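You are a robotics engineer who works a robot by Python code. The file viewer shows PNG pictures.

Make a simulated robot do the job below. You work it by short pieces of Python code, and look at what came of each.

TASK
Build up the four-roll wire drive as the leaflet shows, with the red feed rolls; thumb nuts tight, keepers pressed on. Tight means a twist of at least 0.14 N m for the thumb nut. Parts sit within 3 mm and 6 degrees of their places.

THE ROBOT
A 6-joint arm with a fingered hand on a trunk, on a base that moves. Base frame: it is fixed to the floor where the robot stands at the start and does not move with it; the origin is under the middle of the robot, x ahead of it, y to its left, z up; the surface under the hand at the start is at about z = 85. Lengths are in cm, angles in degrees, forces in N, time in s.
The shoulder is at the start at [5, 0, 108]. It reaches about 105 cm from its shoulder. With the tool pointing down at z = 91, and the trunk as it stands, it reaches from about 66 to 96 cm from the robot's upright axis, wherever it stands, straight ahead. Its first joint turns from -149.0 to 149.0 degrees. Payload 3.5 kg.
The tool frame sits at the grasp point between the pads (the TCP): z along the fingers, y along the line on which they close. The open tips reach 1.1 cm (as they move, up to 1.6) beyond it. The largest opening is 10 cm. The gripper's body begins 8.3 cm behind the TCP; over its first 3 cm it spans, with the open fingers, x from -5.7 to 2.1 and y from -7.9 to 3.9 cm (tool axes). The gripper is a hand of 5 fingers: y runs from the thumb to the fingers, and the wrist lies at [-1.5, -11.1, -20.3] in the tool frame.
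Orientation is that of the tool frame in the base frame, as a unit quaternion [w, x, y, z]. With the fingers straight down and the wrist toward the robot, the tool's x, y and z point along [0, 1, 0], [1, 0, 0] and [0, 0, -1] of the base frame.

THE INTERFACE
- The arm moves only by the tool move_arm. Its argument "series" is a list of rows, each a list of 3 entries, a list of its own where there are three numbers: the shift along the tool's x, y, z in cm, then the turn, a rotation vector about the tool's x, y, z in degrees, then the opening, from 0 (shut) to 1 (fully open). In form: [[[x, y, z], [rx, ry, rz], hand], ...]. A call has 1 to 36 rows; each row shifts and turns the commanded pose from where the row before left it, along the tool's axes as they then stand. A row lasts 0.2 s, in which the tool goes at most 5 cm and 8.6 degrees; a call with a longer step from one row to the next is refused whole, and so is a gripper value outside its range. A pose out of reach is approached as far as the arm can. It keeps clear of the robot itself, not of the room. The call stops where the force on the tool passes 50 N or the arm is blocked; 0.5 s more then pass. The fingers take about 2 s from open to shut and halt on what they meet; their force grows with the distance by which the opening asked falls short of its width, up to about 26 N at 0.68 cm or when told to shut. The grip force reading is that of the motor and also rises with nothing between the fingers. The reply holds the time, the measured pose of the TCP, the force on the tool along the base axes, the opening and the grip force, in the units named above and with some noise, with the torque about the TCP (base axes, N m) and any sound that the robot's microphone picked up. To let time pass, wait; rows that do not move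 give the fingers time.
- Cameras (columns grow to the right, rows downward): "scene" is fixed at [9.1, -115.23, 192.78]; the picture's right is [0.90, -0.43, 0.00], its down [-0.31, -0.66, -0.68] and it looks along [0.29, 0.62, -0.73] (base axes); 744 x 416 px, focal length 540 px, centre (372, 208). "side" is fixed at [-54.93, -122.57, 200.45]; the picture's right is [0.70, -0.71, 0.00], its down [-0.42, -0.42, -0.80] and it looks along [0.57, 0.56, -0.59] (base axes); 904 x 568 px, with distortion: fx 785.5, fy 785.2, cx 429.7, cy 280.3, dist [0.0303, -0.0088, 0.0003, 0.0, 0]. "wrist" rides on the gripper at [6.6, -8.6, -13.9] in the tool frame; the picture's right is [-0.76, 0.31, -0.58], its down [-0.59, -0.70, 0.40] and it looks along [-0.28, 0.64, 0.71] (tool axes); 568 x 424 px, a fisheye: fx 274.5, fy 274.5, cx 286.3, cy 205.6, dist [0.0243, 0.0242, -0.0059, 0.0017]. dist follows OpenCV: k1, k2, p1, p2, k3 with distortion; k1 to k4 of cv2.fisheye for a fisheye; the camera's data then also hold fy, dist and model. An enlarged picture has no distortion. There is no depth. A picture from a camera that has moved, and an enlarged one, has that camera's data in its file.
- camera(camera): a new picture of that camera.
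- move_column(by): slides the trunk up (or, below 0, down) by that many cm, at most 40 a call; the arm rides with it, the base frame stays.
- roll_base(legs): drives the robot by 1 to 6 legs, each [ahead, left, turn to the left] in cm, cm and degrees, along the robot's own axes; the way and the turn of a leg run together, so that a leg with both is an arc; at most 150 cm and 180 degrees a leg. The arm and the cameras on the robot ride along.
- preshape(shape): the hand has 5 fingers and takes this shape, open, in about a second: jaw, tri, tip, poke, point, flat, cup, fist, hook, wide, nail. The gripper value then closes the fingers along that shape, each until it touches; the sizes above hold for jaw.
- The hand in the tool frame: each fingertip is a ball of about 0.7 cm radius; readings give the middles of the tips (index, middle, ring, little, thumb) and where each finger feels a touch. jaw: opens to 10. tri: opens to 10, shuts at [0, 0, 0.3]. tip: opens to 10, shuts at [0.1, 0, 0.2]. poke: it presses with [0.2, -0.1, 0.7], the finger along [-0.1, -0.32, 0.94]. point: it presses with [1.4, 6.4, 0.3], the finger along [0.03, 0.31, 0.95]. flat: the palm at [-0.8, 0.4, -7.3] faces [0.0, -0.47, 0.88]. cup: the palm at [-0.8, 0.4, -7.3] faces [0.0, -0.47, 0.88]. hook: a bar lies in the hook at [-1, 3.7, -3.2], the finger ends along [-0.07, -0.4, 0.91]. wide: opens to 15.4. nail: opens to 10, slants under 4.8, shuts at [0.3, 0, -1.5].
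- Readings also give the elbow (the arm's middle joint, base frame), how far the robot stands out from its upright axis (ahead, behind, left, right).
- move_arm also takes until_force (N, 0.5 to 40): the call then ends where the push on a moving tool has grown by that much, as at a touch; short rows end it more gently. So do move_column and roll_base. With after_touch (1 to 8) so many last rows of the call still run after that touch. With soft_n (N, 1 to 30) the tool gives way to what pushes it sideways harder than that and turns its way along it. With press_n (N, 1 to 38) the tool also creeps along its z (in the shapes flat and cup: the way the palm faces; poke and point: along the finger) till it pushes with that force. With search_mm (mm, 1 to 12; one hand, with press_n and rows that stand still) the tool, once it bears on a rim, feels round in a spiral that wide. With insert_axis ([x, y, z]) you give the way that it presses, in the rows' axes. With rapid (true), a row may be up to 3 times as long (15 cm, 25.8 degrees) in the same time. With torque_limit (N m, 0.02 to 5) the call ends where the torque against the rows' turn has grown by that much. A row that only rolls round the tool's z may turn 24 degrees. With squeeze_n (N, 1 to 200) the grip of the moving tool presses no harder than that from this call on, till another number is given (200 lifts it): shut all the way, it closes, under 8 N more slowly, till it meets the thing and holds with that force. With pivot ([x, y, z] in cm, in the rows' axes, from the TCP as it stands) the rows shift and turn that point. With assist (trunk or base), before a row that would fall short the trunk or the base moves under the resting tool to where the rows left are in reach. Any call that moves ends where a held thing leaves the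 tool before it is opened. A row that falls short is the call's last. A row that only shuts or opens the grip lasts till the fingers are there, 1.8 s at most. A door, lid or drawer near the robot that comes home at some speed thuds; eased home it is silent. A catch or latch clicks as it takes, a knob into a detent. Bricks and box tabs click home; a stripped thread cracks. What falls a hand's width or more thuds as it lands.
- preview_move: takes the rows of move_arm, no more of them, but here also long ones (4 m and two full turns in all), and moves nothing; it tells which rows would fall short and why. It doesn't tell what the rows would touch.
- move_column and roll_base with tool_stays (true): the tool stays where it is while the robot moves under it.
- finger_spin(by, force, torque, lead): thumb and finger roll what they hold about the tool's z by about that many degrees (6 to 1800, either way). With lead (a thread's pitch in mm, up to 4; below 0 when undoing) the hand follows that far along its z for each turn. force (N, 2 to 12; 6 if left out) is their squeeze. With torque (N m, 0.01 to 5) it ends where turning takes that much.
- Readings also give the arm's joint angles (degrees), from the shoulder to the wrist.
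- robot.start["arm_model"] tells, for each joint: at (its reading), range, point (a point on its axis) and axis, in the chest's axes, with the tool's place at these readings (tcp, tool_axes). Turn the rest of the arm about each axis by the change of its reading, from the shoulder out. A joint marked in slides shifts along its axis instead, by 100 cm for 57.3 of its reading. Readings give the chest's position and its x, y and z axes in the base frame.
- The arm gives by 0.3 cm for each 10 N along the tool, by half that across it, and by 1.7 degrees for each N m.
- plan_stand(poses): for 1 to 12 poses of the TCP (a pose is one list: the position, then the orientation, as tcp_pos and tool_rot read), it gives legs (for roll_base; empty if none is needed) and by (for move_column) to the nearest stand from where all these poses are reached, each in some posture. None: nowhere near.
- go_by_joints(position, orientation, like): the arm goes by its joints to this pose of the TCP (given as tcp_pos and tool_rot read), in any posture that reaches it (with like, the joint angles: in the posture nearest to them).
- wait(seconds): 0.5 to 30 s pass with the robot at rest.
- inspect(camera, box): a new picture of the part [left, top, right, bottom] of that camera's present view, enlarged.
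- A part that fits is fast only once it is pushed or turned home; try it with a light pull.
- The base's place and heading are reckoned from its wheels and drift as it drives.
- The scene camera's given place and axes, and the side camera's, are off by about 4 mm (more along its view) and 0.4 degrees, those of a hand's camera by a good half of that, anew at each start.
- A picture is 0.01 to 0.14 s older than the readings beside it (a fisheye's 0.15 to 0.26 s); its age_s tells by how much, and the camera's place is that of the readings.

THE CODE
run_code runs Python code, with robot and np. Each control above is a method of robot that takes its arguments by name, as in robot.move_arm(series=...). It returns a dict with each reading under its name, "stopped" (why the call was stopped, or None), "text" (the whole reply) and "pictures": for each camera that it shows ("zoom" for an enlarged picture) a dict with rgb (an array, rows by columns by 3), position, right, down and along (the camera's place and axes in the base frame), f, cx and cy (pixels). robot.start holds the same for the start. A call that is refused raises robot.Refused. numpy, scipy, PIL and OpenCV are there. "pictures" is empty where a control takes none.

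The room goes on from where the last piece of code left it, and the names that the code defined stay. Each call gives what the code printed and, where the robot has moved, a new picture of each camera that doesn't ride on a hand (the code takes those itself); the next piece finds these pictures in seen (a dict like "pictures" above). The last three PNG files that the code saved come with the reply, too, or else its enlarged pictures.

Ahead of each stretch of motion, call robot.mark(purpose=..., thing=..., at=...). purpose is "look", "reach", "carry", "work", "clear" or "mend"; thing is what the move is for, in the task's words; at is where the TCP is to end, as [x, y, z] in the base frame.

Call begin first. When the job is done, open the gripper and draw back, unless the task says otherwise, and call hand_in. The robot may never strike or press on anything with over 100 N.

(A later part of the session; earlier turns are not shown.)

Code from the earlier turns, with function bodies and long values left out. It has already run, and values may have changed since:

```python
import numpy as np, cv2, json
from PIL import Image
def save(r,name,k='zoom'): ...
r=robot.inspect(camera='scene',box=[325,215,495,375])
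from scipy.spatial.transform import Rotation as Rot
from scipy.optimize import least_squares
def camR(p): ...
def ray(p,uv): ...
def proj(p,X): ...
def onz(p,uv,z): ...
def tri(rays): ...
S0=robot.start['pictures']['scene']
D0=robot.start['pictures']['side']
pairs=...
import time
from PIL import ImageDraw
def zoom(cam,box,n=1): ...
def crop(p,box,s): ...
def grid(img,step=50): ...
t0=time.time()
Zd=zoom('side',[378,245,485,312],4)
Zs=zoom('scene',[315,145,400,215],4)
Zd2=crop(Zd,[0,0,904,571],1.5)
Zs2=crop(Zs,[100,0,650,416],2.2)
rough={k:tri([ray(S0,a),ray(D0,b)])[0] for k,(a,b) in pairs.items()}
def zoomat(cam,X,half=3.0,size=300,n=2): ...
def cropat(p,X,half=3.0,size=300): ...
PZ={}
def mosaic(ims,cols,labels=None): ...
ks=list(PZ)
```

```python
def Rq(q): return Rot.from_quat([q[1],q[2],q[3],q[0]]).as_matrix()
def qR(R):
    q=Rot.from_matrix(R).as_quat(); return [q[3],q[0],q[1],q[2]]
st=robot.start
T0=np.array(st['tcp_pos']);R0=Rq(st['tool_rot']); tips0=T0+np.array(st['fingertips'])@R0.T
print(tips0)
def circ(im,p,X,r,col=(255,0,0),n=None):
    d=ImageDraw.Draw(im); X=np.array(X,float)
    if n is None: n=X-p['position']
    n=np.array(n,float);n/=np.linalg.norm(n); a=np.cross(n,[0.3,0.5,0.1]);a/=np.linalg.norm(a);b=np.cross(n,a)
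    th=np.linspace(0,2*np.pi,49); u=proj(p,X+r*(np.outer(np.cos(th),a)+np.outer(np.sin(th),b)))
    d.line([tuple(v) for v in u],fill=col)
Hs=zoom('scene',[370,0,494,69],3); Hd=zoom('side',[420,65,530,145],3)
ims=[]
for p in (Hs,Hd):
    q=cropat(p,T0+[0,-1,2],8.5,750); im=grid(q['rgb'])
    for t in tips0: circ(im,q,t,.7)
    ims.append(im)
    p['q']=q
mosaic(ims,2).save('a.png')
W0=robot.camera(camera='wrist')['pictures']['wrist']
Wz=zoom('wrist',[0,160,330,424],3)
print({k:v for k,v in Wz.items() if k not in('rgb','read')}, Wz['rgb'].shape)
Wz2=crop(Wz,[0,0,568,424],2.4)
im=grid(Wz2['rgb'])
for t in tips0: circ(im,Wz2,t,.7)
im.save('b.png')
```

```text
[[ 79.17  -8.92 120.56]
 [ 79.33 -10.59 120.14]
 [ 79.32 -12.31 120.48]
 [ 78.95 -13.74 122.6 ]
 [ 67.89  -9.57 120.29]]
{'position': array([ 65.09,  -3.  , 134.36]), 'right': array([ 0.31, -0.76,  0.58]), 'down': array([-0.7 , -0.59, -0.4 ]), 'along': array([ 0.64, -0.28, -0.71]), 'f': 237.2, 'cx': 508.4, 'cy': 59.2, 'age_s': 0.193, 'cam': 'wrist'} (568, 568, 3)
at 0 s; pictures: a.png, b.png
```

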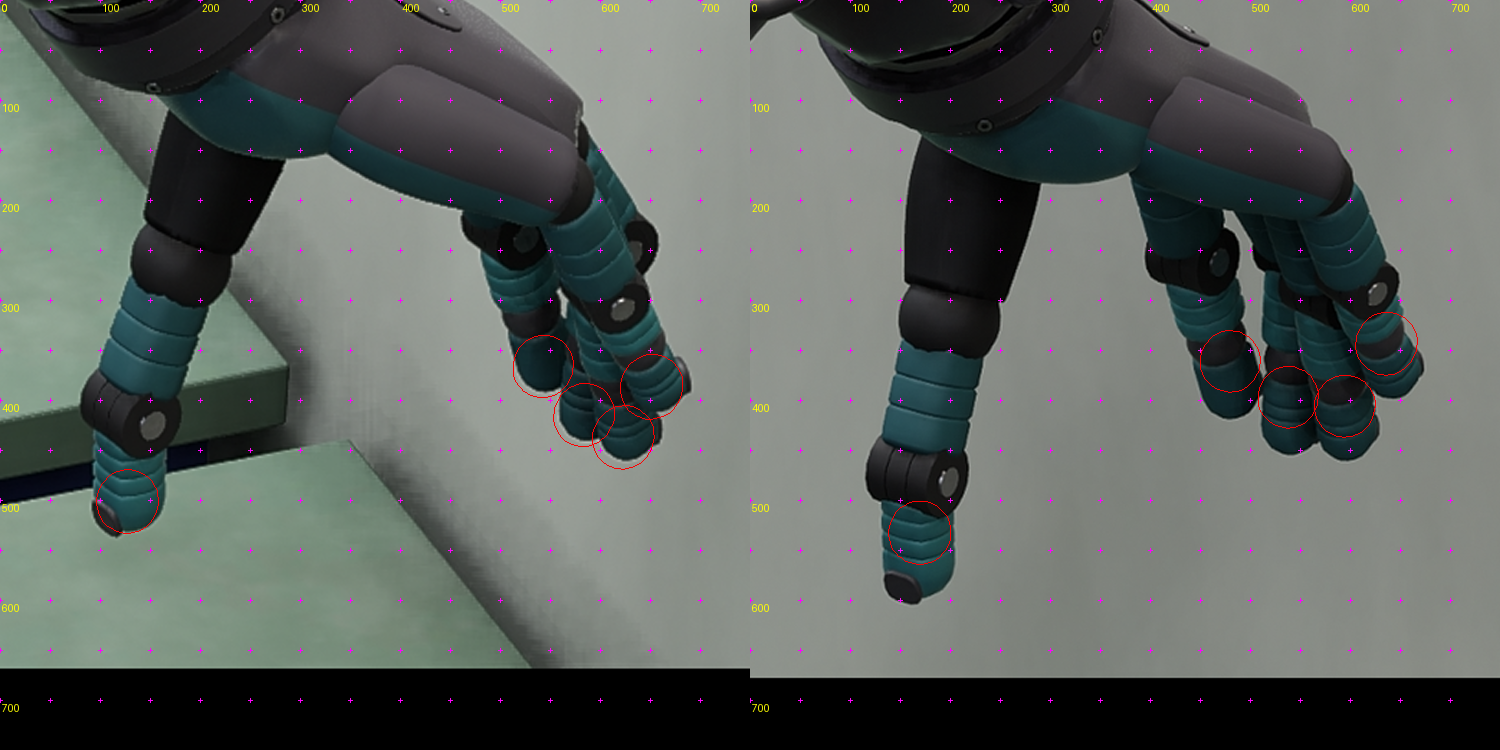

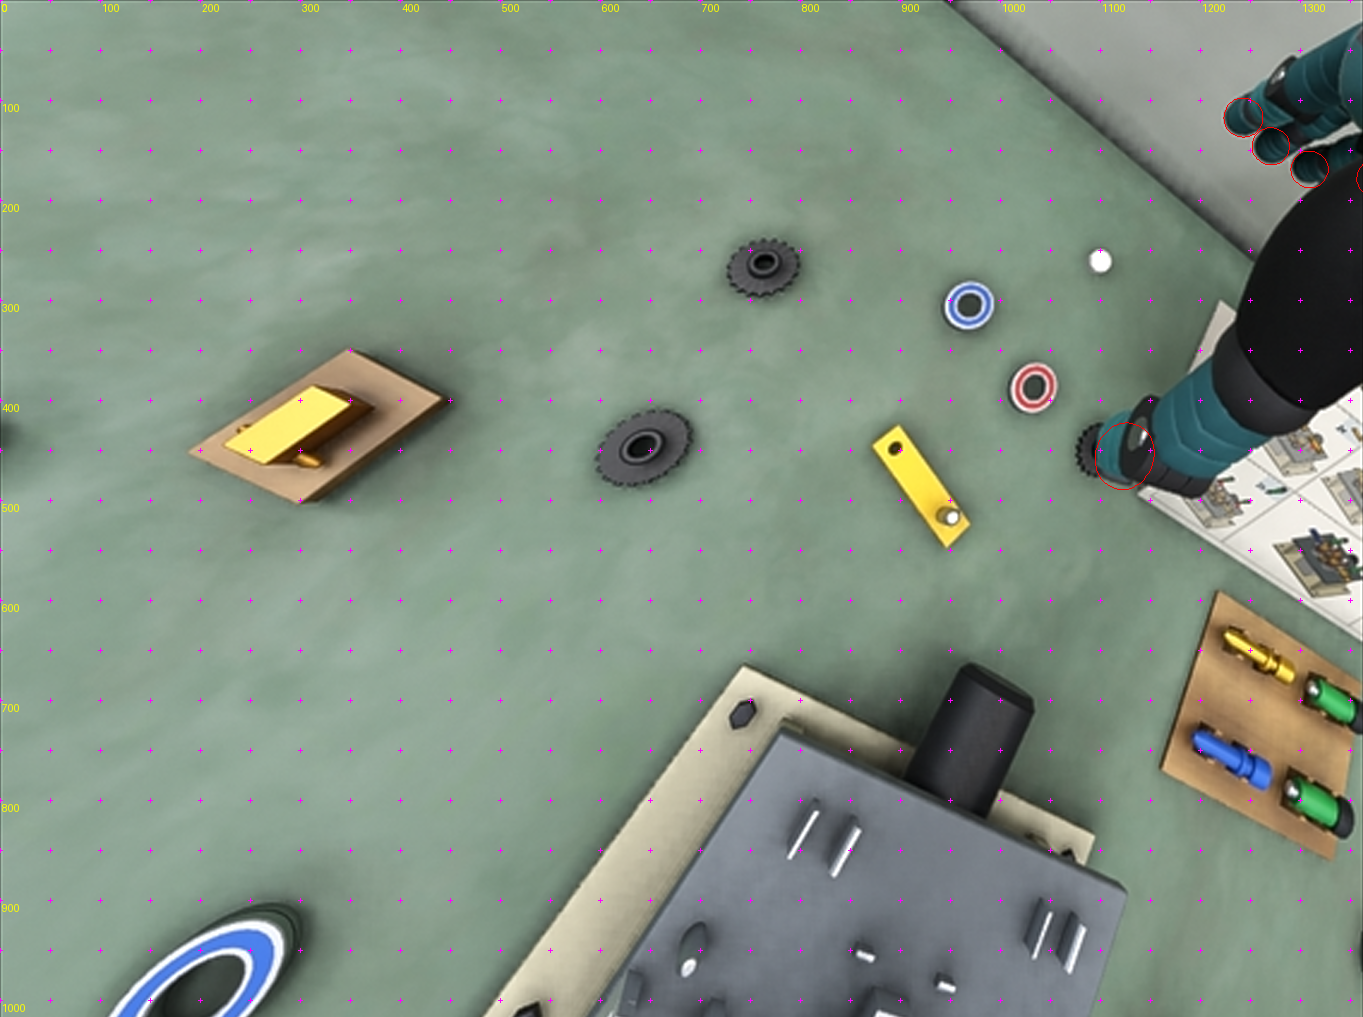

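```python
OBS=[]  # (pic, uv, name, sigma_cm)
def add(p,uv,name,s=0.03): OBS.append(({k:v for k,v in p.items() if k not in('rgb','read','q')},np.array(uv,float),name,s))
pp={'nutA':((135,95),(162,148)),'rollA':((139,102),(158,157)),'blue1':((141,106),(166,157)),'blue2':((148,106),(159,155)),'rollB':((141,106),(164,148)),
'gearA':((144,89),(161,137)),'gearB':((138,93),(164,140)),'gearC':((154,96),(167,137)),'keepA':((141,104),(166,142)),'pinion':((139,107),(167,149)),
'keepB':((138,116),(169,157)),'nutB':((137,119),(173,158)),'gearD':((143,111),(169,148)),'rollC':((141,116),(169,153)),'rollD':((142,115),(172,153))}
for k,(a,b) in pp.items(): add(PZ[k][0],a,k); add(PZ[k][1],b,k)
for k,(a,b) in {'gFL':((51,79),(68,148)),'gBL':((195,47),(191,96)),'gBR':((223,96),(245,132)),'gFR':((77,131),(122,185))}.items():
    add(PZ['guide'][0],a,k,.04); add(PZ['guide'][1],b,k,.04)
dd={'studL':((417,262),(364,242)),'studM':((530,387),(414,383)),'studR':((646,423),(464,451)),'pivL':((386,127),(458,90)),'pivR':((1017,560),(743,657)),
'pFL':((27,324),(106,193)),'pBL':((563,70),(686,56)),'pBR':((1305,567),(1039,708)),'pFR':((757,855),(411,879)),
'sFL':((604,358),(518,360)),'sBL':((675,321),(602,341)),'sBR':((741,362),(629,398)),'sFR':((668,399),(543,419)),
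'levAhole':((924,137),(1133,141)),'levApin':((1039,164),(1154,212))}
for k,(a,b) in dd.items():
    s=.06 if k[0]=='p' and k[1]!='i' else .03
    add(Zd2,a,k,s); add(Zs2,b,k,s)
Wz2['id']='w0'
for k,a in {'gearA':(765,262),'gearB':(642,446),'blue2':(969,305),'rollB':(1033,387),'keepA':(1100,260),'levAhole':(895,448),'levApin':(952,517),
 'gFL':(224,444),'gBL':(313,386),'gBR':(350,403),'gFR':(263,463),'pBL':(781,729),'pBR':(1127,890),'pivL':(688,967)}.items(): add(Wz2,a,k,.06)
KNOWN={}
for i,(a,b) in enumerate([((543,361),(480,388)),((590,410),(538,425)),((627,429),(596,430)),((653,380),(641,367)),((128,498),(168,568))]):
    add(Hs['q'],a,'tip0_%d'%i,.12); add(Hd['q'],b,'tip0_%d'%i,.12); KNOWN['tip0_%d'%i]=tips0[i]
SAMEZ=[['rollA','rollB','rollC','rollD','blue1','blue2'],['gearA','gearB','gearC','gearD'],['nutA','nutB'],['keepA','keepB'],['pFL','pBL','pBR','pFR'],['studL','studR'],['pivL','pivR']]
CAL={c:np.zeros(6) for c in('scene','side','wrist')}
def fix(p,c=None):
    c=CAL[p['cam']] if c is None else c
    R=camR(p); q=dict(p); R2=Rot.from_rotvec(np.radians(c[3:])).as_matrix()@R
    q['position']=np.array(p['position'])+R.T@c[:3]; q['right'],q['down'],q['along']=R2; return q
def BA(verbose=True):
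    names=sorted({o[2] for o in OBS}); ids=sorted({o[0]['id'] for o in OBS if 'id' in o[0]})
    pre=[]
    for p,uv,n,s in OBS:
        o,d=ray(p,uv); R=camR(p); pre.append((p['cam'],p.get('id'),o,R,R@d,names.index(n),s))
    X0=[]
    for n in names:
        if n in KNOWN: X0.append(KNOWN[n])
        elif n in PT: X0.append(PT[n])
        else: X0.append(tri([ray(fix(p),uv) for p,uv,m,s in OBS if m==n])[0])
    cams=['scene','side','wrist']; nc=18+6*len(ids)
    x0=np.r_[np.concatenate([CAL[c] for c in cams]),np.zeros(6*len(ids)),np.ravel(X0)]
    def res(x,split=False):
        C=x[:nc].reshape(-1,6); X=x[nc:].reshape(-1,3); out=[]; cache={}
        for cam,i,o,R,dc,j,s in pre:
            if (cam,i) not in cache:
                c=C[cams.index(cam)]+(C[3+ids.index(i)] if i else 0); cache[cam,i]=(c,Rot.from_rotvec(np.radians(c[3:])).as_matrix())
            c,dR=cache[cam,i]
            v=dR@(R@(X[j]-o)-c[:3]); n=np.linalg.norm(v); e=v-dc*n
            out.append(e/s)
        if split: return out
        out=list(np.ravel(out))
        for k in (0,1): out+=list(C[k]/[.3,.3,.6,.3,.3,.3])
        out+=list(C[2]/[.17,.17,.3,.17,.17,.17])
        for k in range(len(ids)): out+=list(C[3+k]/[.04,.04,.04,.08,.08,.08])
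        for n,v in KNOWN.items():
            if n in names: out+=list((X[names.index(n)]-v)/.1)
        for g in SAMEZ:
            z=np.array([X[names.index(n),2] for n in g]); out+=list((z-z.mean())/.015)
        return np.array(out)
    s=least_squares(res,x0,loss='soft_l1',f_scale=2)
    for i,c in enumerate(cams): CAL[c]=s.x[6*i:6*i+6]
    for n,v in zip(names,s.x[nc:].reshape(-1,3)): PT[n]=v
    cov=np.linalg.inv(s.jac.T@s.jac); sd=np.sqrt(np.diag(cov))
    if verbose:
        print('cost',s.cost,CAL)
        print('per-picture',s.x[18:nc].reshape(-1,6))
        for e,o in zip(res(s.x,True),OBS):
            if np.linalg.norm(e)>2.5: print('outlier',o[0]['cam'],o[0].get('id'),o[2],np.linalg.norm(e).round(1))
    return {n:sd[nc+3*i:nc+3*i+3] for i,n in enumerate(names)}
PT={}
sd=BA()
for n in PT: print(n,PT[n],sd[n])
```

```text
cost 13.770854986063355 {'scene': array([ 0.01, -0.04, -0.33,  0.13, -0.03,  0.21]), 'side': array([ 0.1 , -0.16,  0.37, -0.15,  0.04, -0.05]), 'wrist': array([-0.03,  0.  , -0.47,  0.05, -0.05, -0.13])}
per-picture [[-0.    0.   -0.01  0.01 -0.01 -0.03]]
blue1 [44.94  1.32 86.15] [0.13 0.17 0.17]
blue2 [78.57 -8.14 86.15] [0.14 0.14 0.17]
gBL [61.16 14.19 88.97] [0.14 0.19 0.18]
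gBR [61.07 12.72 88.94] [0.13 0.18 0.18]
gFL [58.58 14.44 88.95] [0.14 0.19 0.18]
gFR [58.44 12.94 88.93] [0.13 0.18 0.18]
gearA [74.27  4.7  86.96] [0.14 0.16 0.17]
gearB [63.44  2.61 86.96] [0.13 0.16 0.17]
gearC [ 73.98 -23.4   86.96] [0.15 0.13 0.17]
gearD [ 40.91 -61.32  86.96] [0.16 0.16 0.17]
keepA [ 87.67 -15.86  86.13] [0.16 0.14 0.17]
keepB [ 33.48 -55.18  86.13] [0.15 0.16 0.17]
levAhole [68.28 -9.31 85.81] [0.13 0.15 0.17]
levApin [ 66.06 -14.42  88.68] [0.13 0.14 0.16]
nutA [55.46 22.2  86.41] [0.15 0.22 0.18]
nutB [ 32.51 -62.36  86.42] [0.17 0.17 0.18]
pBL [ 56.47 -10.77  93.87] [0.13 0.14 0.15]
pBR [ 54.55 -31.33  93.87] [0.14 0.14 0.16]
pFL [43.63 -9.62 93.87] [0.14 0.17 0.16]
pFR [ 41.73 -30.16  93.87] [0.14 0.15 0.16]
pinion [ 37.12 -39.27  86.72] [0.15 0.15 0.19]
pivL [ 50.73 -11.87  95.87] [0.13 0.14 0.15]
pivR [ 49.11 -29.33  95.87] [0.13 0.13 0.15]
rollA [42.61 14.32 86.15] [0.14 0.2  0.17]
rollB [ 75.64 -15.84  86.15] [0.14 0.14 0.17]
rollC [ 52.73 -61.41  86.15] [0.16 0.16 0.17]
rollD [ 39.87 -68.67  86.15] [0.16 0.17 0.17]
sBL [ 50.51 -19.61  95.41] [0.14 0.15 0.17]
sBR [ 50.23 -21.55  95.61] [0.14 0.15 0.17]
sFL [ 48.68 -19.58  95.54] [0.14 0.15 0.17]
sFR [ 48.36 -21.53  95.75] [0.14 0.15 0.17]
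studL [ 46.49 -17.04  97.49] [0.13 0.15 0.15]
studM [ 46.15 -20.25  96.52] [0.14 0.15 0.17]
studR [ 45.89 -23.4   97.49] [0.13 0.14 0.15]
tip0_0 [ 79.15  -8.91 120.55] [0.08 0.09 0.08]
tip0_1 [ 79.35 -10.6  120.13] [0.08 0.09 0.08]
tip0_2 [ 79.34 -12.31 120.51] [0.08 0.09 0.08]
tip0_3 [ 78.97 -13.76 122.63] [0.08 0.09 0.08]
tip0_4 [ 67.85  -9.58 120.22] [0.08 0.09 0.09]
at 0 s; pictures: none, as the robot has not moved
```

```python
Ts=zoom('scene',[405,215,490,285],3); Td=zoom('side',[505,295,605,365],3)
Ts2=crop(Ts,[130,0,610,416],2.5); Td2=crop(Td,[40,0,860,571],1.7)
grid(Ts2['rgb']).save('a.png'); grid(Td2['rgb']).save('b.png')
LB=(zoomat('scene',[43,-40,86],5,600),zoomat('side',[43,-40,86],5,600))
LA=(zoomat('scene',[67,-12,86],5,600),zoomat('side',[67,-12,86],5,600))
mosaic([grid(p['rgb']) for p in LB+LA],2).save('c.png')
```

```text
at 0 s; pictures: a.png, b.png, c.png
```

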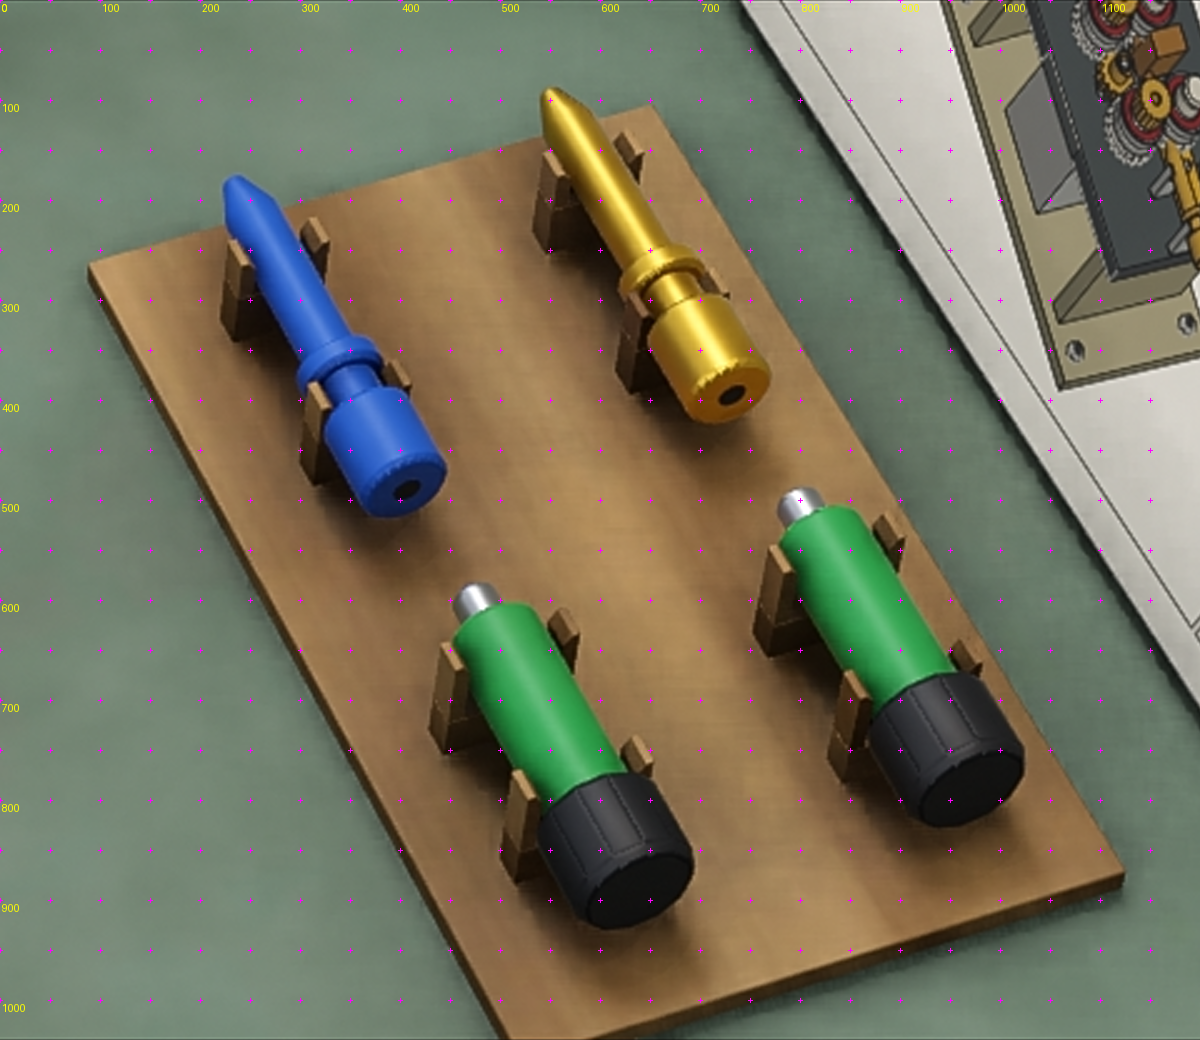

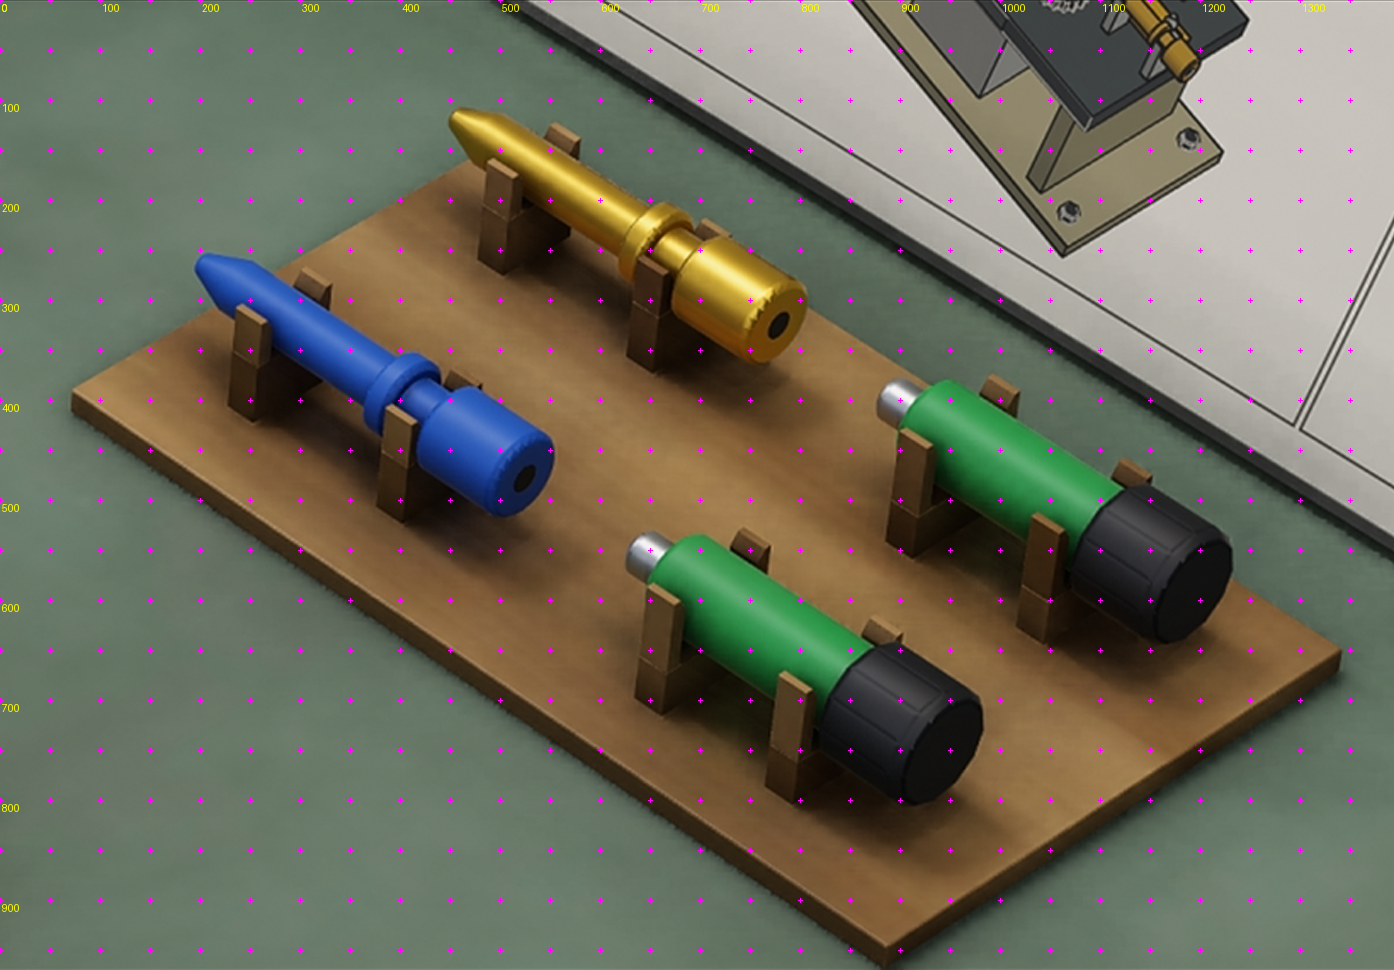

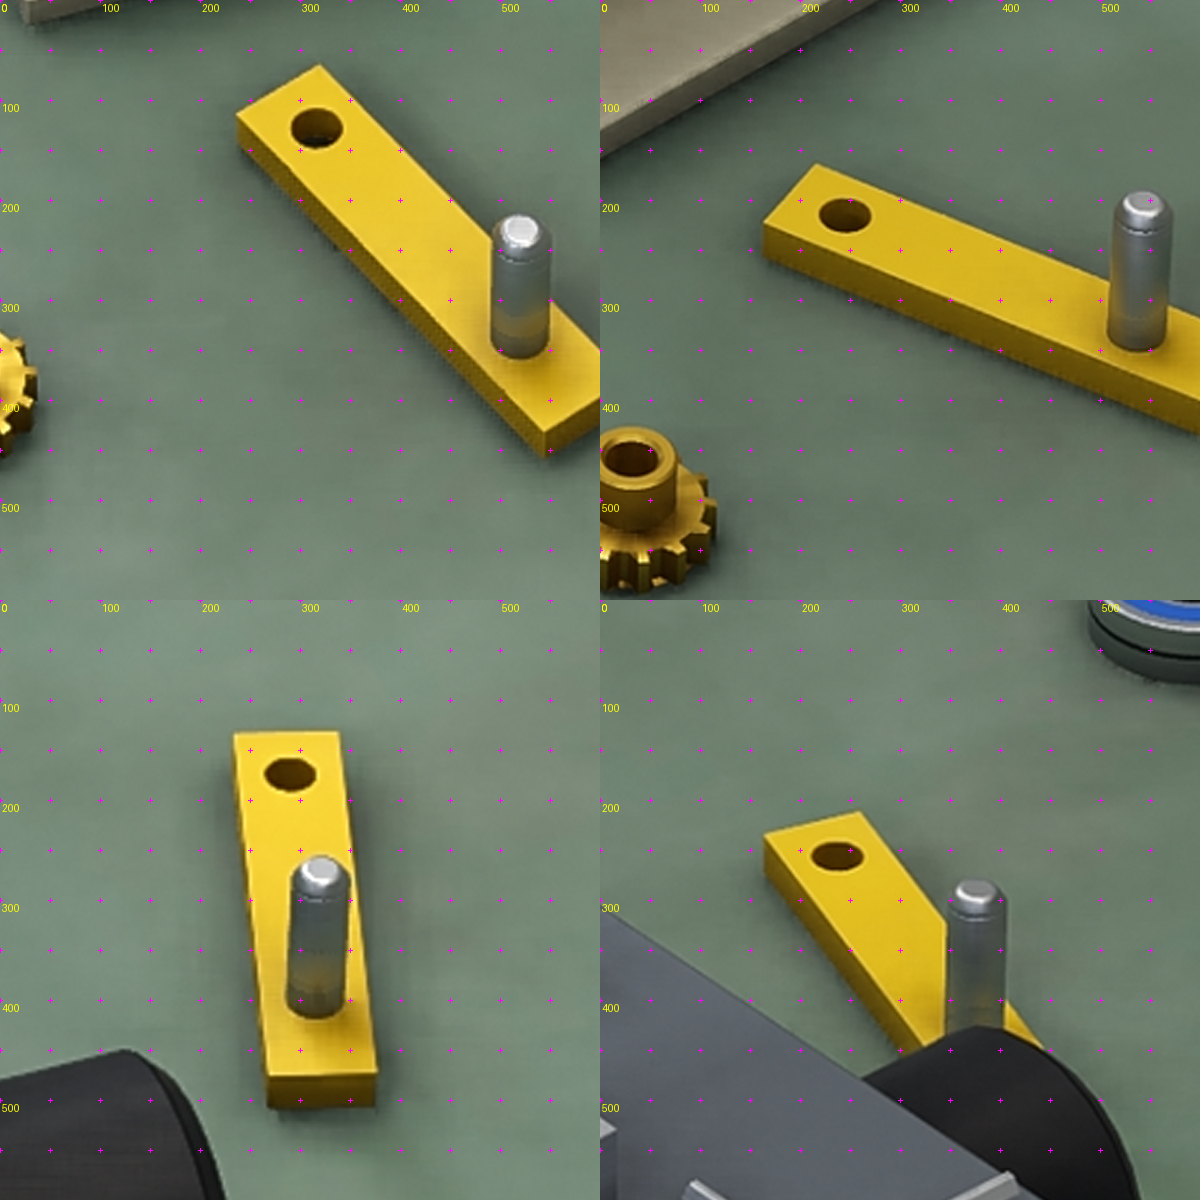

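```python
def T2(pa,a,pb,b):
    X,e=tri([ray(fix(pa),a),ray(fix(pb),b)]); return X,e[0]
for k,(a,b) in {'levBhole':((317,128),(245,215)),'levBpin':((519,229),(543,200))}.items(): add(LB[0],a,k); add(LB[1],b,k)
for k,(a,b) in {'levAhole':((290,174),(237,256)),'levApin':((321,269),(376,288))}.items(): add(LA[0],a,k); add(LA[1],b,k)
for k,(a,b) in {'blueEnd':((406,489),(525,478)),'brassEnd':((731,395),(778,325)),'tFL':((88,266),(72,392)),'tBR':((1124,873),(1341,649))}.items(): add(Ts2,a,k); add(Td2,b,k)
SAMEZ+=[['levAhole','levBhole'],['levApin','levBpin'],['blueEnd','brassEnd'],['tFL','tBR']]
sd=BA()
for k in ['levAhole','levApin','levBhole','levBpin','blueEnd','brassEnd','tFL','tBR']: print(k,PT[k])
for k,(a,b) in {'blueTip':((236,186),(205,264)),'brassTip':((553,98),(458,119)),'g1End':((640,888),(944,757)),'g2End':((971,786),(1194,595)),'g1nose':((474,602),(645,555)),'g2nose':((798,507),(896,402))}.items(): print(k,*T2(Ts2,a,Td2,b))
# drive frame
uu=PT['pivR']-PT['pivL']+PT['pBR']-PT['pBL']+PT['pFR']-PT['pFL']; uu[2]=0; uu/=np.linalg.norm(uu); vv=np.cross([0,0,1],uu)
DO=(PT['studL']+PT['studR']+PT['studM'])/3; DO[2]=PT['pFL'][2]; DR=np.array([uu,vv,[0,0,1]])
def toD(X): return (np.array(X)-DO)@DR.T
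def frD(d): return DO+np.array(d,float)@DR
print(DO,DR,np.degrees(np.arctan2(vv[1],vv[0])))
for k in dd: print(k,toD(PT[k]))
for k,(a,b) in {'clipRo front post top inner':((958,622),(640,711)),'clipRo base FR':((957,747),(637,808)),'clipRo seat FR':((957,670),(637,750)),'clipRo seat BR':((1030,636),(719,729)),
 'clipRi base FR':((830,654),(581,690)),'clipRi seat FR':((829,578),(579,632)),'clipRi seat BR':((901,545),(660,614)),'clipRi seat FL':((807,564),(570,612)),
 'clipLo seat FR':((243,166),(320,99)),'clipLo seat BR':((311,137),(398,83)),'clipLi seat FR':((357,247),(370,202)),
 'tabR outer top F':((1087,483),(862,590)),'tabR outer top B':((1149,455),(929,575)),'tabR outer base F':((1090,547),(863,643)),
 'tabR inner top F':((1007,428),(823,517)),'tabR inner top B':((1069,400),(890,502)),'tabR inner base F':((1016,496),(828,576)),
 'tabL outer top F':((551,121),(611,114)),'tabL outer top B':((609,95),(675,99)),'tabL inner top F':((625,171),(648,179)),'tabL inner top B':((685,144),(710,164)),
 'levtab RF top':((703,459),(569,476)),'levtab RF top2':((731,477),(580,503)),'levtab RB top':((805,407),(683,446)),'levtab RB top2':((834,425),(696,470))}.items():
    X,e=T2(Zd2,a,Zs2,b); print(k,toD(X),round(e,2))
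S0['cam']='scene';D0['cam']='side'
for k,(a,b) in {'leafTL':((506,106),(571,167.5)),'leafTR':((612,222),(725.5,240.5)),'leafBL':((443,191),(519,281)),'leafBR':((523,314),(661,366))}.items(): print(k,*T2(S0,a,D0,b))
for uv in [(253,108),(355,415),(420,49),(668,357)]: print('table',onz(fix(S0),uv,85))
```

```text
cost 15.614038725139533 {'scene': array([ 0.01, -0.05, -0.33,  0.13, -0.03,  0.22]), 'side': array([ 0.09, -0.16,  0.37, -0.15,  0.04, -0.06]), 'wrist': array([-0.03,  0.  , -0.47,  0.05, -0.05, -0.13])}
per-picture [[-0.    0.   -0.01  0.01 -0.01 -0.03]]
levAhole [68.28 -9.3  85.8 ]
levApin [ 66.06 -14.44  88.7 ]
levBhole [ 44.82 -37.05  85.8 ]
levBpin [ 45.97 -42.5   88.7 ]
blueEnd [ 59.73 -45.37  87.21]
brassEnd [ 65.77 -45.93  87.21]
tFL [ 58.   -37.46  85.48]
tBR [ 67.24 -56.27  85.48]
blueTip [ 60.44 -38.17  87.18] 0.013392831104957342
brassTip [ 66.52 -38.7   87.12] 0.01659088389934311
g1End [ 59.12 -54.11  87.03] 0.05891779450239741
g2End [ 65.06 -54.67  87.06] 0.05296087108224973
g1nose [ 59.56 -47.93  87.2 ] 0.006997440487535868
g2nose [ 65.52 -48.5   87.19] 0.007953592416470123
[ 46.18 -20.23  93.87] [[-0.09 -1.    0.  ]
 [ 1.   -0.09  0.  ]
 [ 0.    0.    1.  ]] -5.315186925297137
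studL [-3.21  0.02  3.62]
studM [ 0.02 -0.02  2.65]
studR [3.18 0.01 3.62]
pivL [-8.75  3.76  2.  ]
pivR [8.79 3.75 2.  ]
pFL [-10.33  -3.52   0.  ]
pBL [-10.37   9.37  -0.  ]
pBR [10.28  9.36  0.  ]
pFR [10.3  -3.51 -0.  ]
sFL [-0.88  2.43  1.67]
sBL [-1.02  4.25  1.54]
sBR [0.94 4.15 1.74]
sFR [1.09 2.29 1.88]
levAhole [-12.93  20.99  -8.07]
levApin [-7.61 19.26 -5.17]
clipRo front post top inner [10.05  1.23  2.61] 0.01
clipRo base FR [10.21  1.09  0.08] 0.04
clipRo seat FR [10.18  1.12  1.7 ] 0.01
clipRo seat BR [10.19  2.78  1.65] 0.04
clipRi base FR [6.89 1.09 0.15] 0.02
clipRi seat FR [6.88 1.07 1.79] 0.01
clipRi seat BR [6.9  2.72 1.73] 0.0
clipRi seat FL [6.26 1.1  1.73] 0.01
clipLo seat FR [-9.5   0.98  1.96] 0.01
clipLo seat BR [-9.69  2.73  1.73] 0.01
clipLi seat FR [-6.18  1.01  1.89] 0.01
tabR outer top F [7.32 6.75 1.41] 0.01
tabR outer top B [7.47 8.1  1.48] 0.02
tabR outer base F [7.47 6.73 0.08] 0.0
tabR inner top F [5.24 6.71 1.48] 0.01
tabR inner top B [5.37 8.07 1.55] 0.02
tabR inner base F [5.52 6.72 0.11] 0.0
tabL outer top F [-7.47  6.67  1.52] 0.01
tabL outer top B [-7.49  8.1   1.48] 0.02
tabL inner top F [-5.44  6.78  1.39] 0.0
tabL inner top B [-5.28  8.09  1.52] 0.01
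levtab RF top [1.68 2.62 0.73] 0.01
levtab RF top2 [2.55 2.55 0.83] 0.03
levtab RB top [1.67 5.03 0.75] 0.0
levtab RB top2 [2.47 5.03 0.8 ] 0.01
leafTL [ 86.15 -30.61 112.42] 0.08237750071834138
leafTR [ 83.88 -71.   111.53] 0.0737617363379404
leafBL [ 73.16 -27.62  84.94] 0.41844508579141926
leafBR [ 69.18 -70.05  85.86] 0.008057598943243656
table [36.14 32.91 85.  ]
table [ 24.91 -74.59  85.  ]
table [103.77  41.77  85.  ]
table [ 91.76 -92.05  85.  ]
at 0 s; pictures: none, as the robot has not moved
```

```python
Lf=zoom('side',[606,305,664,355],4); Lf=fix(Lf)
A,B,C=np.array([86.15,-30.61,112.42]),np.array([83.88,-71,111.53]),np.array([69.18,-70.05,85.86])
ex=np.array([uu[0],uu[1],0]); ey=(B-C); ey-=ex*(ey@ex); ey/=np.linalg.norm(ey); n=np.cross(ex,ey)
o,d=ray(Lf,(452,285)); c=o+d*((C-o)@n)/(d@n)
W,H=1400,1000; s=W/15.
gx,gy=np.meshgrid((np.arange(W)-W/2)/s,(H/2-np.arange(H))/s)
u=proj(Lf,(c+gx[...,None]*ex+gy[...,None]*ey).reshape(-1,3)).reshape(H,W,2).astype(np.float32)
rect=cv2.remap(Lf['rgb'],u[...,0],u[...,1],cv2.INTER_CUBIC)
grid(rect).save('a.png')
```

```text
at 0 s; pictures: a.png
```

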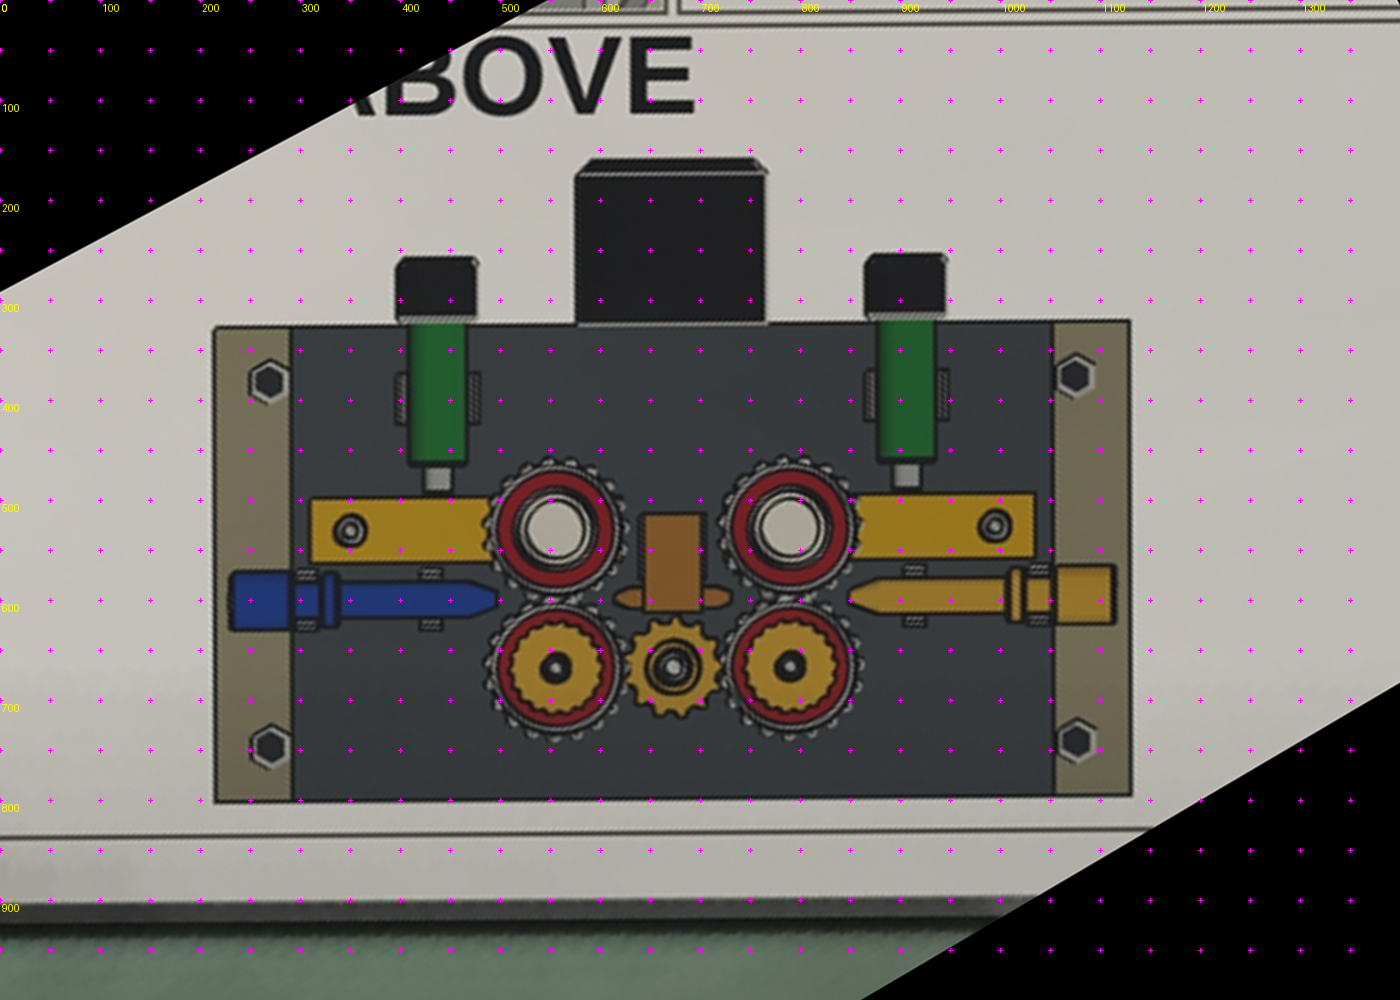

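```python
AM=robot.start['arm_model']
def FK(q):
    R=np.eye(3);t=np.zeros(3)
    for i in range(7):
        a=np.array(AM['axis'][i],float)
        if not a.any(): continue
        a/=np.linalg.norm(a); d=q[i]-AM['at'][i]; p=np.array(AM['point'][i])
        if AM['slides'][i]: Ri=np.eye(3);ti=a*d*100/57.3
        else: Ri=Rot.from_rotvec(a*np.radians(d)).as_matrix(); ti=p-Ri@p
        t=R@ti+t; R=R@Ri
    return R@np.array(AM['tcp'])+t, R@np.array(AM['tool_axes']).T
Rdown=np.array([[0,1,0],[1,0,0],[0,0,-1.]]).T
def Ryaw(y): return Rot.from_euler('z',y,degrees=True).as_matrix()@Rdown
LO=np.array(AM['range'])[:,0];HI=np.array(AM['range'])[:,1]; idx=[0,1,3,4,5,6]
def IK(P,R,chest,q0=None,head=0):
    Hh=Rot.from_euler('z',head,degrees=True).as_matrix()
    P=Hh.T@(np.array(P)-chest); R=Hh.T@R; q0=np.array(AM['at'] if q0 is None else q0,float)
    def f(x):
        q=q0.copy();q[idx]=x;p,r=FK(q); return np.r_[p-P,20*Rot.from_matrix(r@R.T).as_rotvec()]
    s=least_squares(f,q0[idx],method='lm'); q=q0.copy();q[idx]=s.x; return q,np.linalg.norm(s.fun)
print(FK(AM['at']))
jobs={'drive0':(frD([0,0,2]),-5),'drive0hi':(frD([0,0,9]),-5),'drive+90':(frD([3,3.8,2]),85),'drive-90':(frD([-3,3.8,2]),-95),'L-90':(frD([-6.4,9,1]),-95),'R+90':(frD([6.4,9,1]),85),'L0':(frD([-8,1.9,2]),-5),
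 'pinion':(PT['pinion'],-5),'gearA':(PT['gearA'],-5),'gearC':(PT['gearC'],-60),'gearD':(PT['gearD'],-30),'rollA':(PT['rollA'],-70),'rollA+':(PT['rollA'],85),'rollD':(PT['rollD'],-30),'nutA':(PT['nutA'],0),'keepA':(PT['keepA'],-7),'keepB':(PT['keepB'],-30),'blue':([60,-42,87.2],-5),'blue180':([60,-42,87.2],175)}
for chest in ([-8,-4,86],[-10,-4,88]):
    print(chest)
    for k,(P,y) in jobs.items():
        q=None
        for yy in np.linspace(0,y,5): q,e=IK(P,Ryaw(yy),np.array(chest),q)
        print('  ',k,q.round(1),round(e,2),'' if ((q>=LO)&(q<=HI)).all() else 'OUT')
```

```text
(array([73.72, -9.61, 12.51]), array([[ 0.,  1., -0.],
       [ 1.,  0.,  0.],
       [ 0., -0., -1.]]))
[-8, -4, 86]
   drive0 [ 23.8 126.1   0.    1.8  11.2 -90.5 -15.1] 0.0 
   drive0hi [ 23.8 131.9   0.    4.4  11.2 -96.2 -14. ] 0.0 
   drive+90 [  30.   116.2    0.    11.7   42.  -125.5  -92.7] 0.0 OUT
   drive-90 [   2.5  119.8    0.     7.3  -41.5 -114.8   72.8] 0.0 
   L-90 [  -0.6  116.6    0.     9.8  -41.1 -114.2   77.3] 0.0 
   R+90 [  30.8  113.4    0.    14.6   40.7 -123.8  -95.6] 0.0 OUT
   L0 [ 12.4 126.    0.    1.9   4.4 -89.2  -6. ] 0.0 
   pinion [ 51.1 114.6   0.    1.4  25.7 -87.3 -41. ] 0.0 
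   gearA [ -7.1 107.7   0.   12.5  -7.7 -71.5  12.2] 0.0 
   gearC [  8.5 106.7   0.   14.9 -28.4 -82.6  49.1] 0.0 
   gearD [ 57.7 108.7   0.   10.4  16.8 -75.6 -27.1] 0.0 
   rollA [ -35.1  112.5    0.     3.1  -40.6 -116.8   87.5] 0.0 OUT
   rollA+ [  -8.8  113.7    0.     1.7   36.5 -100.9  -64.9] 0.0 
   rollD [ 61.8 106.6   0.   13.5  19.2 -74.8 -31.5] 0.0 
   nutA [-27.6 111.2   0.    5.3 -16.6 -78.   26.2] 0.0 
   keepA [  8.6 104.3   0.   20.    1.  -67.3  -1.6] 0.0 OUT
   keepB [ 60.9 110.9   0.    5.4  18.4 -78.6 -29.4] 0.0 
   blue [ 36.6 108.5   0.   11.4  19.  -76.5 -30.8] 0.0 
   blue180 [  26.8  104.5    0.    21.6  -19.4 -137.8 -212.3] 0.0 OUT
[-10, -4, 88]
   drive0 [ 22.7 123.1   0.    2.1  10.6 -87.4 -14.8] 0.0 
   drive0hi [ 22.7 129.1   0.    4.4  10.6 -93.4 -13.7] 0.0 
   drive+90 [  29.1  114.1    0.    12.1   41.1 -123.4  -93.7] 0.0 OUT
   drive-90 [   2.4  117.3    0.     7.7  -40.8 -112.9   74.7] 0.0 
   L-90 [  -0.6  114.3    0.    10.3  -40.4 -112.4   78.9] 0.0 
   R+90 [  30.   111.4    0.    15.1   40.  -121.9  -96.4] 0.0 OUT
   L0 [ 11.8 123.    0.    2.2   4.1 -86.1  -5.8] 0.0 
   pinion [ 49.2 111.9   0.    1.7  25.  -84.1 -40.6] 0.0 
   gearA [ -6.9 105.7   0.   13.3  -7.6 -69.4  12.2] 0.0 
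   gearC [  8.3 104.8   0.   15.6 -28.6 -81.   50.2] 0.0 
   gearD [ 56.2 106.8   0.   10.7  16.1 -73.4 -26.2] 0.0 
   rollA [ -33.8  109.9    0.     3.5  -39.8 -114.    88.4] 0.0 
   rollA+ [ -8.5 110.8   0.    2.3  36.3 -98.7 -66.9] 0.0 
   rollD [ 60.3 104.9   0.   13.7  18.6 -72.7 -30.7] 0.0 
   nutA [-26.7 108.7   0.    5.9 -16.2 -75.3  26.1] 0.0 
   keepA [  8.3 102.6   0.   20.8   0.9 -65.6  -1.4] 0.0 OUT
   keepB [ 59.1 108.7   0.    5.5  17.6 -75.9 -28.4] 0.0 
   blue [ 35.6 106.5   0.   12.   18.6 -74.3 -30.5] 0.0 
   blue180 [  26.2  103.     0.    22.4  -18.4 -136.5 -210.8] 0.0 OUT
at 0 s; pictures: none, as the robot has not moved
```

```python
Rm=np.array(AM['tool_axes']).T; wT=Rm.T@(np.array(AM['point'][5])-AM['tcp']); a7=Rm.T@np.array(AM['axis'][6]); print(wT,a7)
d0=np.linalg.norm(np.array(AM['point'][5])-AM['point'][1])-10.97*100/57.3; print(d0)
def reach(P,R,bx,by,zs,m=1.0,mb=3):
    W=np.array(P)+R@wT; a=R@a7
    D=W[None]-np.c_[np.full(len(zs),bx+5),np.full(len(zs),by),zs]; d=np.linalg.norm(D,axis=1); e=np.degrees(np.arcsin(D[:,2]/d)); b=np.degrees(np.arccos(D@a/d))
    return (d>d0+m)&(d<d0+33.15-m)&(e<46)&(b<115-mb)
zs=np.arange(76,121.5,1.)
def rng(ok): return '%d-%d'%(zs[ok].min(),zs[ok].max()) if ok.any() else '--'
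jobs={'d0':(frD([0,0,2]),-5),'dL0':(frD([-3.2,0,2]),-5),'d-30':(frD([-3.2,0,2]),-50),'d-95':(frD([-3.2,3.8,2]),-95),'d-95hi':(frD([-3.2,3.8,8]),-95),'d85':(frD([3.2,3.8,3]),85),'tL85':(frD([-6.4,9,1]),85),'tR85':(frD([6.4,9,1]),85),'L0':(frD([-8,1.9,2]),-5),
 'pin':(PT['pinion'],-5),'pin15':(PT['pinion'],15),'gearA':(PT['gearA'],-5),'gearC':(PT['gearC'],-60),'gearD':(PT['gearD'],-30),'rollA':(PT['rollA'],-60),'rollD':(PT['rollD'],-50),'nutA':(PT['nutA'],0),'keepA':(PT['keepA'],-10),'keepB':(PT['keepB'],-50),'blue':([60,-42,87.2],-5),'bl180':([60,-42,87.2],175)}
for bx in (0,-5,-8,-12,-16):
  for by in (-10,0,10):
    print(bx,by,' '.join('%s:%s'%(k,rng(reach(P,Ryaw(y),bx,by,zs))) for k,(P,y) in jobs.items()))
```

```text
[ -1.5  -11.12 -20.29] [-0.   0.6  0.8]
48.006449893108964
0 -10 d0:-- dL0:-- d-30:-- d-95:-- d-95hi:-- d85:109-121 tL85:98-121 tR85:106-121 L0:-- pin:-- pin15:76-78 gearA:76-121 gearC:76-121 gearD:76-121 rollA:-- rollD:76-121 nutA:76-121 keepA:76-121 keepB:76-82 blue:76-121 bl180:--
0 0 d0:79-83 dL0:80-81 d-30:81-81 d-95:90-97 d-95hi:96-103 d85:114-121 tL85:104-121 tR85:112-121 L0:80-81 pin:76-87 pin15:76-121 gearA:76-121 gearC:76-121 gearD:76-121 rollA:-- rollD:76-121 nutA:76-86 keepA:76-121 keepB:76-121 blue:76-121 bl180:--
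0 10 d0:76-92 dL0:76-89 d-30:77-85 d-95:79-104 d-95hi:85-110 d85:119-121 tL85:110-121 tR85:116-121 L0:76-87 pin:76-121 pin15:76-121 gearA:76-121 gearC:76-121 gearD:76-121 rollA:-- rollD:81-121 nutA:76-79 keepA:81-121 keepB:76-121 blue:76-121 bl180:--
-5 -10 d0:79-83 dL0:79-82 d-30:77-85 d-95:98-121 d-95hi:104-121 d85:106-121 tL85:95-121 tR85:104-121 L0:78-84 pin:76-77 pin15:76-83 gearA:76-121 gearC:76-121 gearD:76-121 rollA:91-121 rollD:76-121 nutA:76-121 keepA:83-121 keepB:76-87 blue:76-121 bl180:--
-5 0 d0:76-88 dL0:76-87 d-30:76-86 d-95:88-121 d-95hi:94-121 d85:112-121 tL85:102-121 tR85:109-121 L0:76-87 pin:76-121 pin15:76-121 gearA:76-121 gearC:76-121 gearD:76-121 rollA:-- rollD:76-121 nutA:76-121 keepA:88-121 keepB:76-121 blue:76-121 bl180:--
-5 10 d0:76-100 dL0:76-96 d-30:76-92 d-95:77-121 d-95hi:83-121 d85:117-121 tL85:107-121 tR85:114-121 L0:76-94 pin:76-121 pin15:76-121 gearA:76-121 gearC:76-121 gearD:76-121 rollA:-- rollD:88-121 nutA:76-88 keepA:-- keepB:76-121 blue:76-121 bl180:--
-8 -10 d0:76-87 dL0:76-86 d-30:76-89 d-95:96-121 d-95hi:102-121 d85:105-121 tL85:93-121 tR85:102-121 L0:76-88 pin:76-80 pin15:76-87 gearA:76-121 gearC:76-121 gearD:76-121 rollA:89-121 rollD:76-121 nutA:76-121 keepA:98-115 keepB:76-121 blue:76-121 bl180:--
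-8 0 d0:76-93 dL0:76-91 d-30:76-91 d-95:87-121 d-95hi:93-121 d85:110-121 tL85:100-121 tR85:108-121 L0:76-91 pin:76-121 pin15:76-121 gearA:76-121 gearC:76-121 gearD:76-121 rollA:84-87 rollD:76-121 nutA:76-121 keepA:-- keepB:76-121 blue:76-121 bl180:--
-8 10 d0:76-121 dL0:76-102 d-30:76-98 d-95:76-121 d-95hi:82-121 d85:115-121 tL85:106-121 tR85:113-121 L0:76-101 pin:76-121 pin15:76-121 gearA:76-121 gearC:78-121 gearD:79-121 rollA:77-79 rollD:94-119 nutA:76-121 keepA:-- keepB:76-121 blue:77-121 bl180:--
-12 -10 d0:76-93 dL0:76-92 d-30:76-97 d-95:95-121 d-95hi:101-121 d85:103-121 tL85:91-121 tR85:100-121 L0:76-96 pin:76-86 pin15:76-121 gearA:76-121 gearC:78-121 gearD:76-121 rollA:85-121 rollD:76-121 nutA:76-121 keepA:-- keepB:76-121 blue:76-121 bl180:--
-12 0 d0:76-101 dL0:76-98 d-30:76-99 d-95:85-121 d-95hi:91-121 d85:108-121 tL85:98-121 tR85:106-121 L0:76-100 pin:76-121 pin15:76-121 gearA:76-121 gearC:81-121 gearD:76-121 rollA:80-121 rollD:76-121 nutA:76-121 keepA:-- keepB:76-121 blue:76-121 bl180:--
-12 10 d0:76-121 dL0:76-121 d-30:76-121 d-95:76-121 d-95hi:80-121 d85:113-121 tL85:104-121 tR85:111-121 L0:76-121 pin:76-121 pin15:76-121 gearA:76-121 gearC:90-121 gearD:85-121 rollA:76-86 rollD:-- nutA:76-121 keepA:-- keepB:76-121 blue:84-121 bl180:--
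-16 -10 d0:76-103 dL0:76-101 d-30:76-121 d-95:93-121 d-95hi:99-121 d85:100-121 tL85:88-121 tR85:98-121 L0:76-110 pin:76-121 pin15:76-121 gearA:81-121 gearC:90-121 gearD:76-121 rollA:82-121 rollD:76-121 nutA:76-121 keepA:-- keepB:76-121 blue:76-121 bl180:--
-16 0 d0:76-121 dL0:76-121 d-30:76-121 d-95:83-121 d-95hi:89-121 d85:106-121 tL85:96-121 tR85:104-121 L0:76-121 pin:76-121 pin15:76-121 gearA:77-121 gearC:97-117 gearD:76-121 rollA:76-121 rollD:77-121 nutA:76-121 keepA:-- keepB:76-121 blue:76-121 bl180:--
-16 10 d0:76-121 dL0:76-121 d-30:76-121 d-95:76-121 d-95hi:78-121 d85:112-121 tL85:102-121 tR85:-- L0:76-121 pin:76-121 pin15:76-121 gearA:78-121 gearC:-- gearD:93-121 rollA:76-121 rollD:-- nutA:76-121 keepA:-- keepB:76-121 blue:98-117 bl180:--
at 0 s; pictures: none, as the robot has not moved
```

```python
robot.mark(purpose='reach',thing='brass pinion (step 2)',at=[37.1,-39.3,86.4])
r=robot.roll_base(legs=[[-16,-3,0]]); print(r['text'])
r=robot.preshape(shape='tip'); print(r['text'])
LAST=r
W1=robot.camera(camera='wrist'); save(W1,'a.png','wrist')
```

```text
t: 1.7
tcp_pos: [57.83, -12.56, 120.66]
tool_rot: [0.001, 0.707, 0.707, 0.0]
force: [0.0, -0.1, -0.6]
ft_torque: [0.0, 0.01, 0.01]
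gripper_width: 9.99
gripper_force: 0.0
shape: jaw
fingertips: [[0.61, 5.56, -0.01], [-1.06, 5.72, 0.41], [-2.78, 5.71, 0.08], [-4.22, 5.34, -2.04], [-0.04, -5.72, 0.26]]
joint angles: [10.9, 119.3, 0.0, 11.0, 6.6, -82.8, -9.6]
elbow: [38.12, -12.24, 135.71]
trunk travel left (down, up): [-57.5, 13.5]
robot x, y, heading: [-15.76, -2.79, -0.1]
stands out: [80.6, 34.7, 31.0, 31.0]
chest position: [-15.92, -3.05, 107.94]
chest axes: [[1.0, -0.0009, 0.0008], [0.0009, 1.0, -0.0004], [-0.0008, 0.0004, 1.0]]
t: 2.6
tcp_pos: [57.88, -12.58, 120.5]
tool_rot: [0.002, 0.707, 0.707, -0.001]
force: [-0.2, 0.5, -0.1]
ft_torque: [0.0, 0.02, -0.03]
gripper_width: 9.97
gripper_force: 0.0
shape: tip
fingertips: [[0.1, 5.5, -0.04], [-0.99, -1.04, -2.99], [-2.38, -1.49, -3.51], [-3.51, -1.46, -4.19], [-0.04, -5.72, 0.26]]
joint angles: [10.9, 119.3, 0.0, 11.0, 6.5, -82.8, -9.5]
elbow: [38.12, -12.24, 135.71]
trunk travel left (down, up): [-57.5, 13.5]
robot x, y, heading: [-15.71, -2.78, -0.1]
stands out: [80.1, 34.7, 31.0, 31.0]
chest position: [-15.73, -3.01, 107.94]
chest axes: [[1.0, -0.0009, 0.0006], [0.0009, 1.0, -0.0004], [-0.0006, 0.0004, 1.0]]
at 3 s; pictures: scene, side, a.png
```

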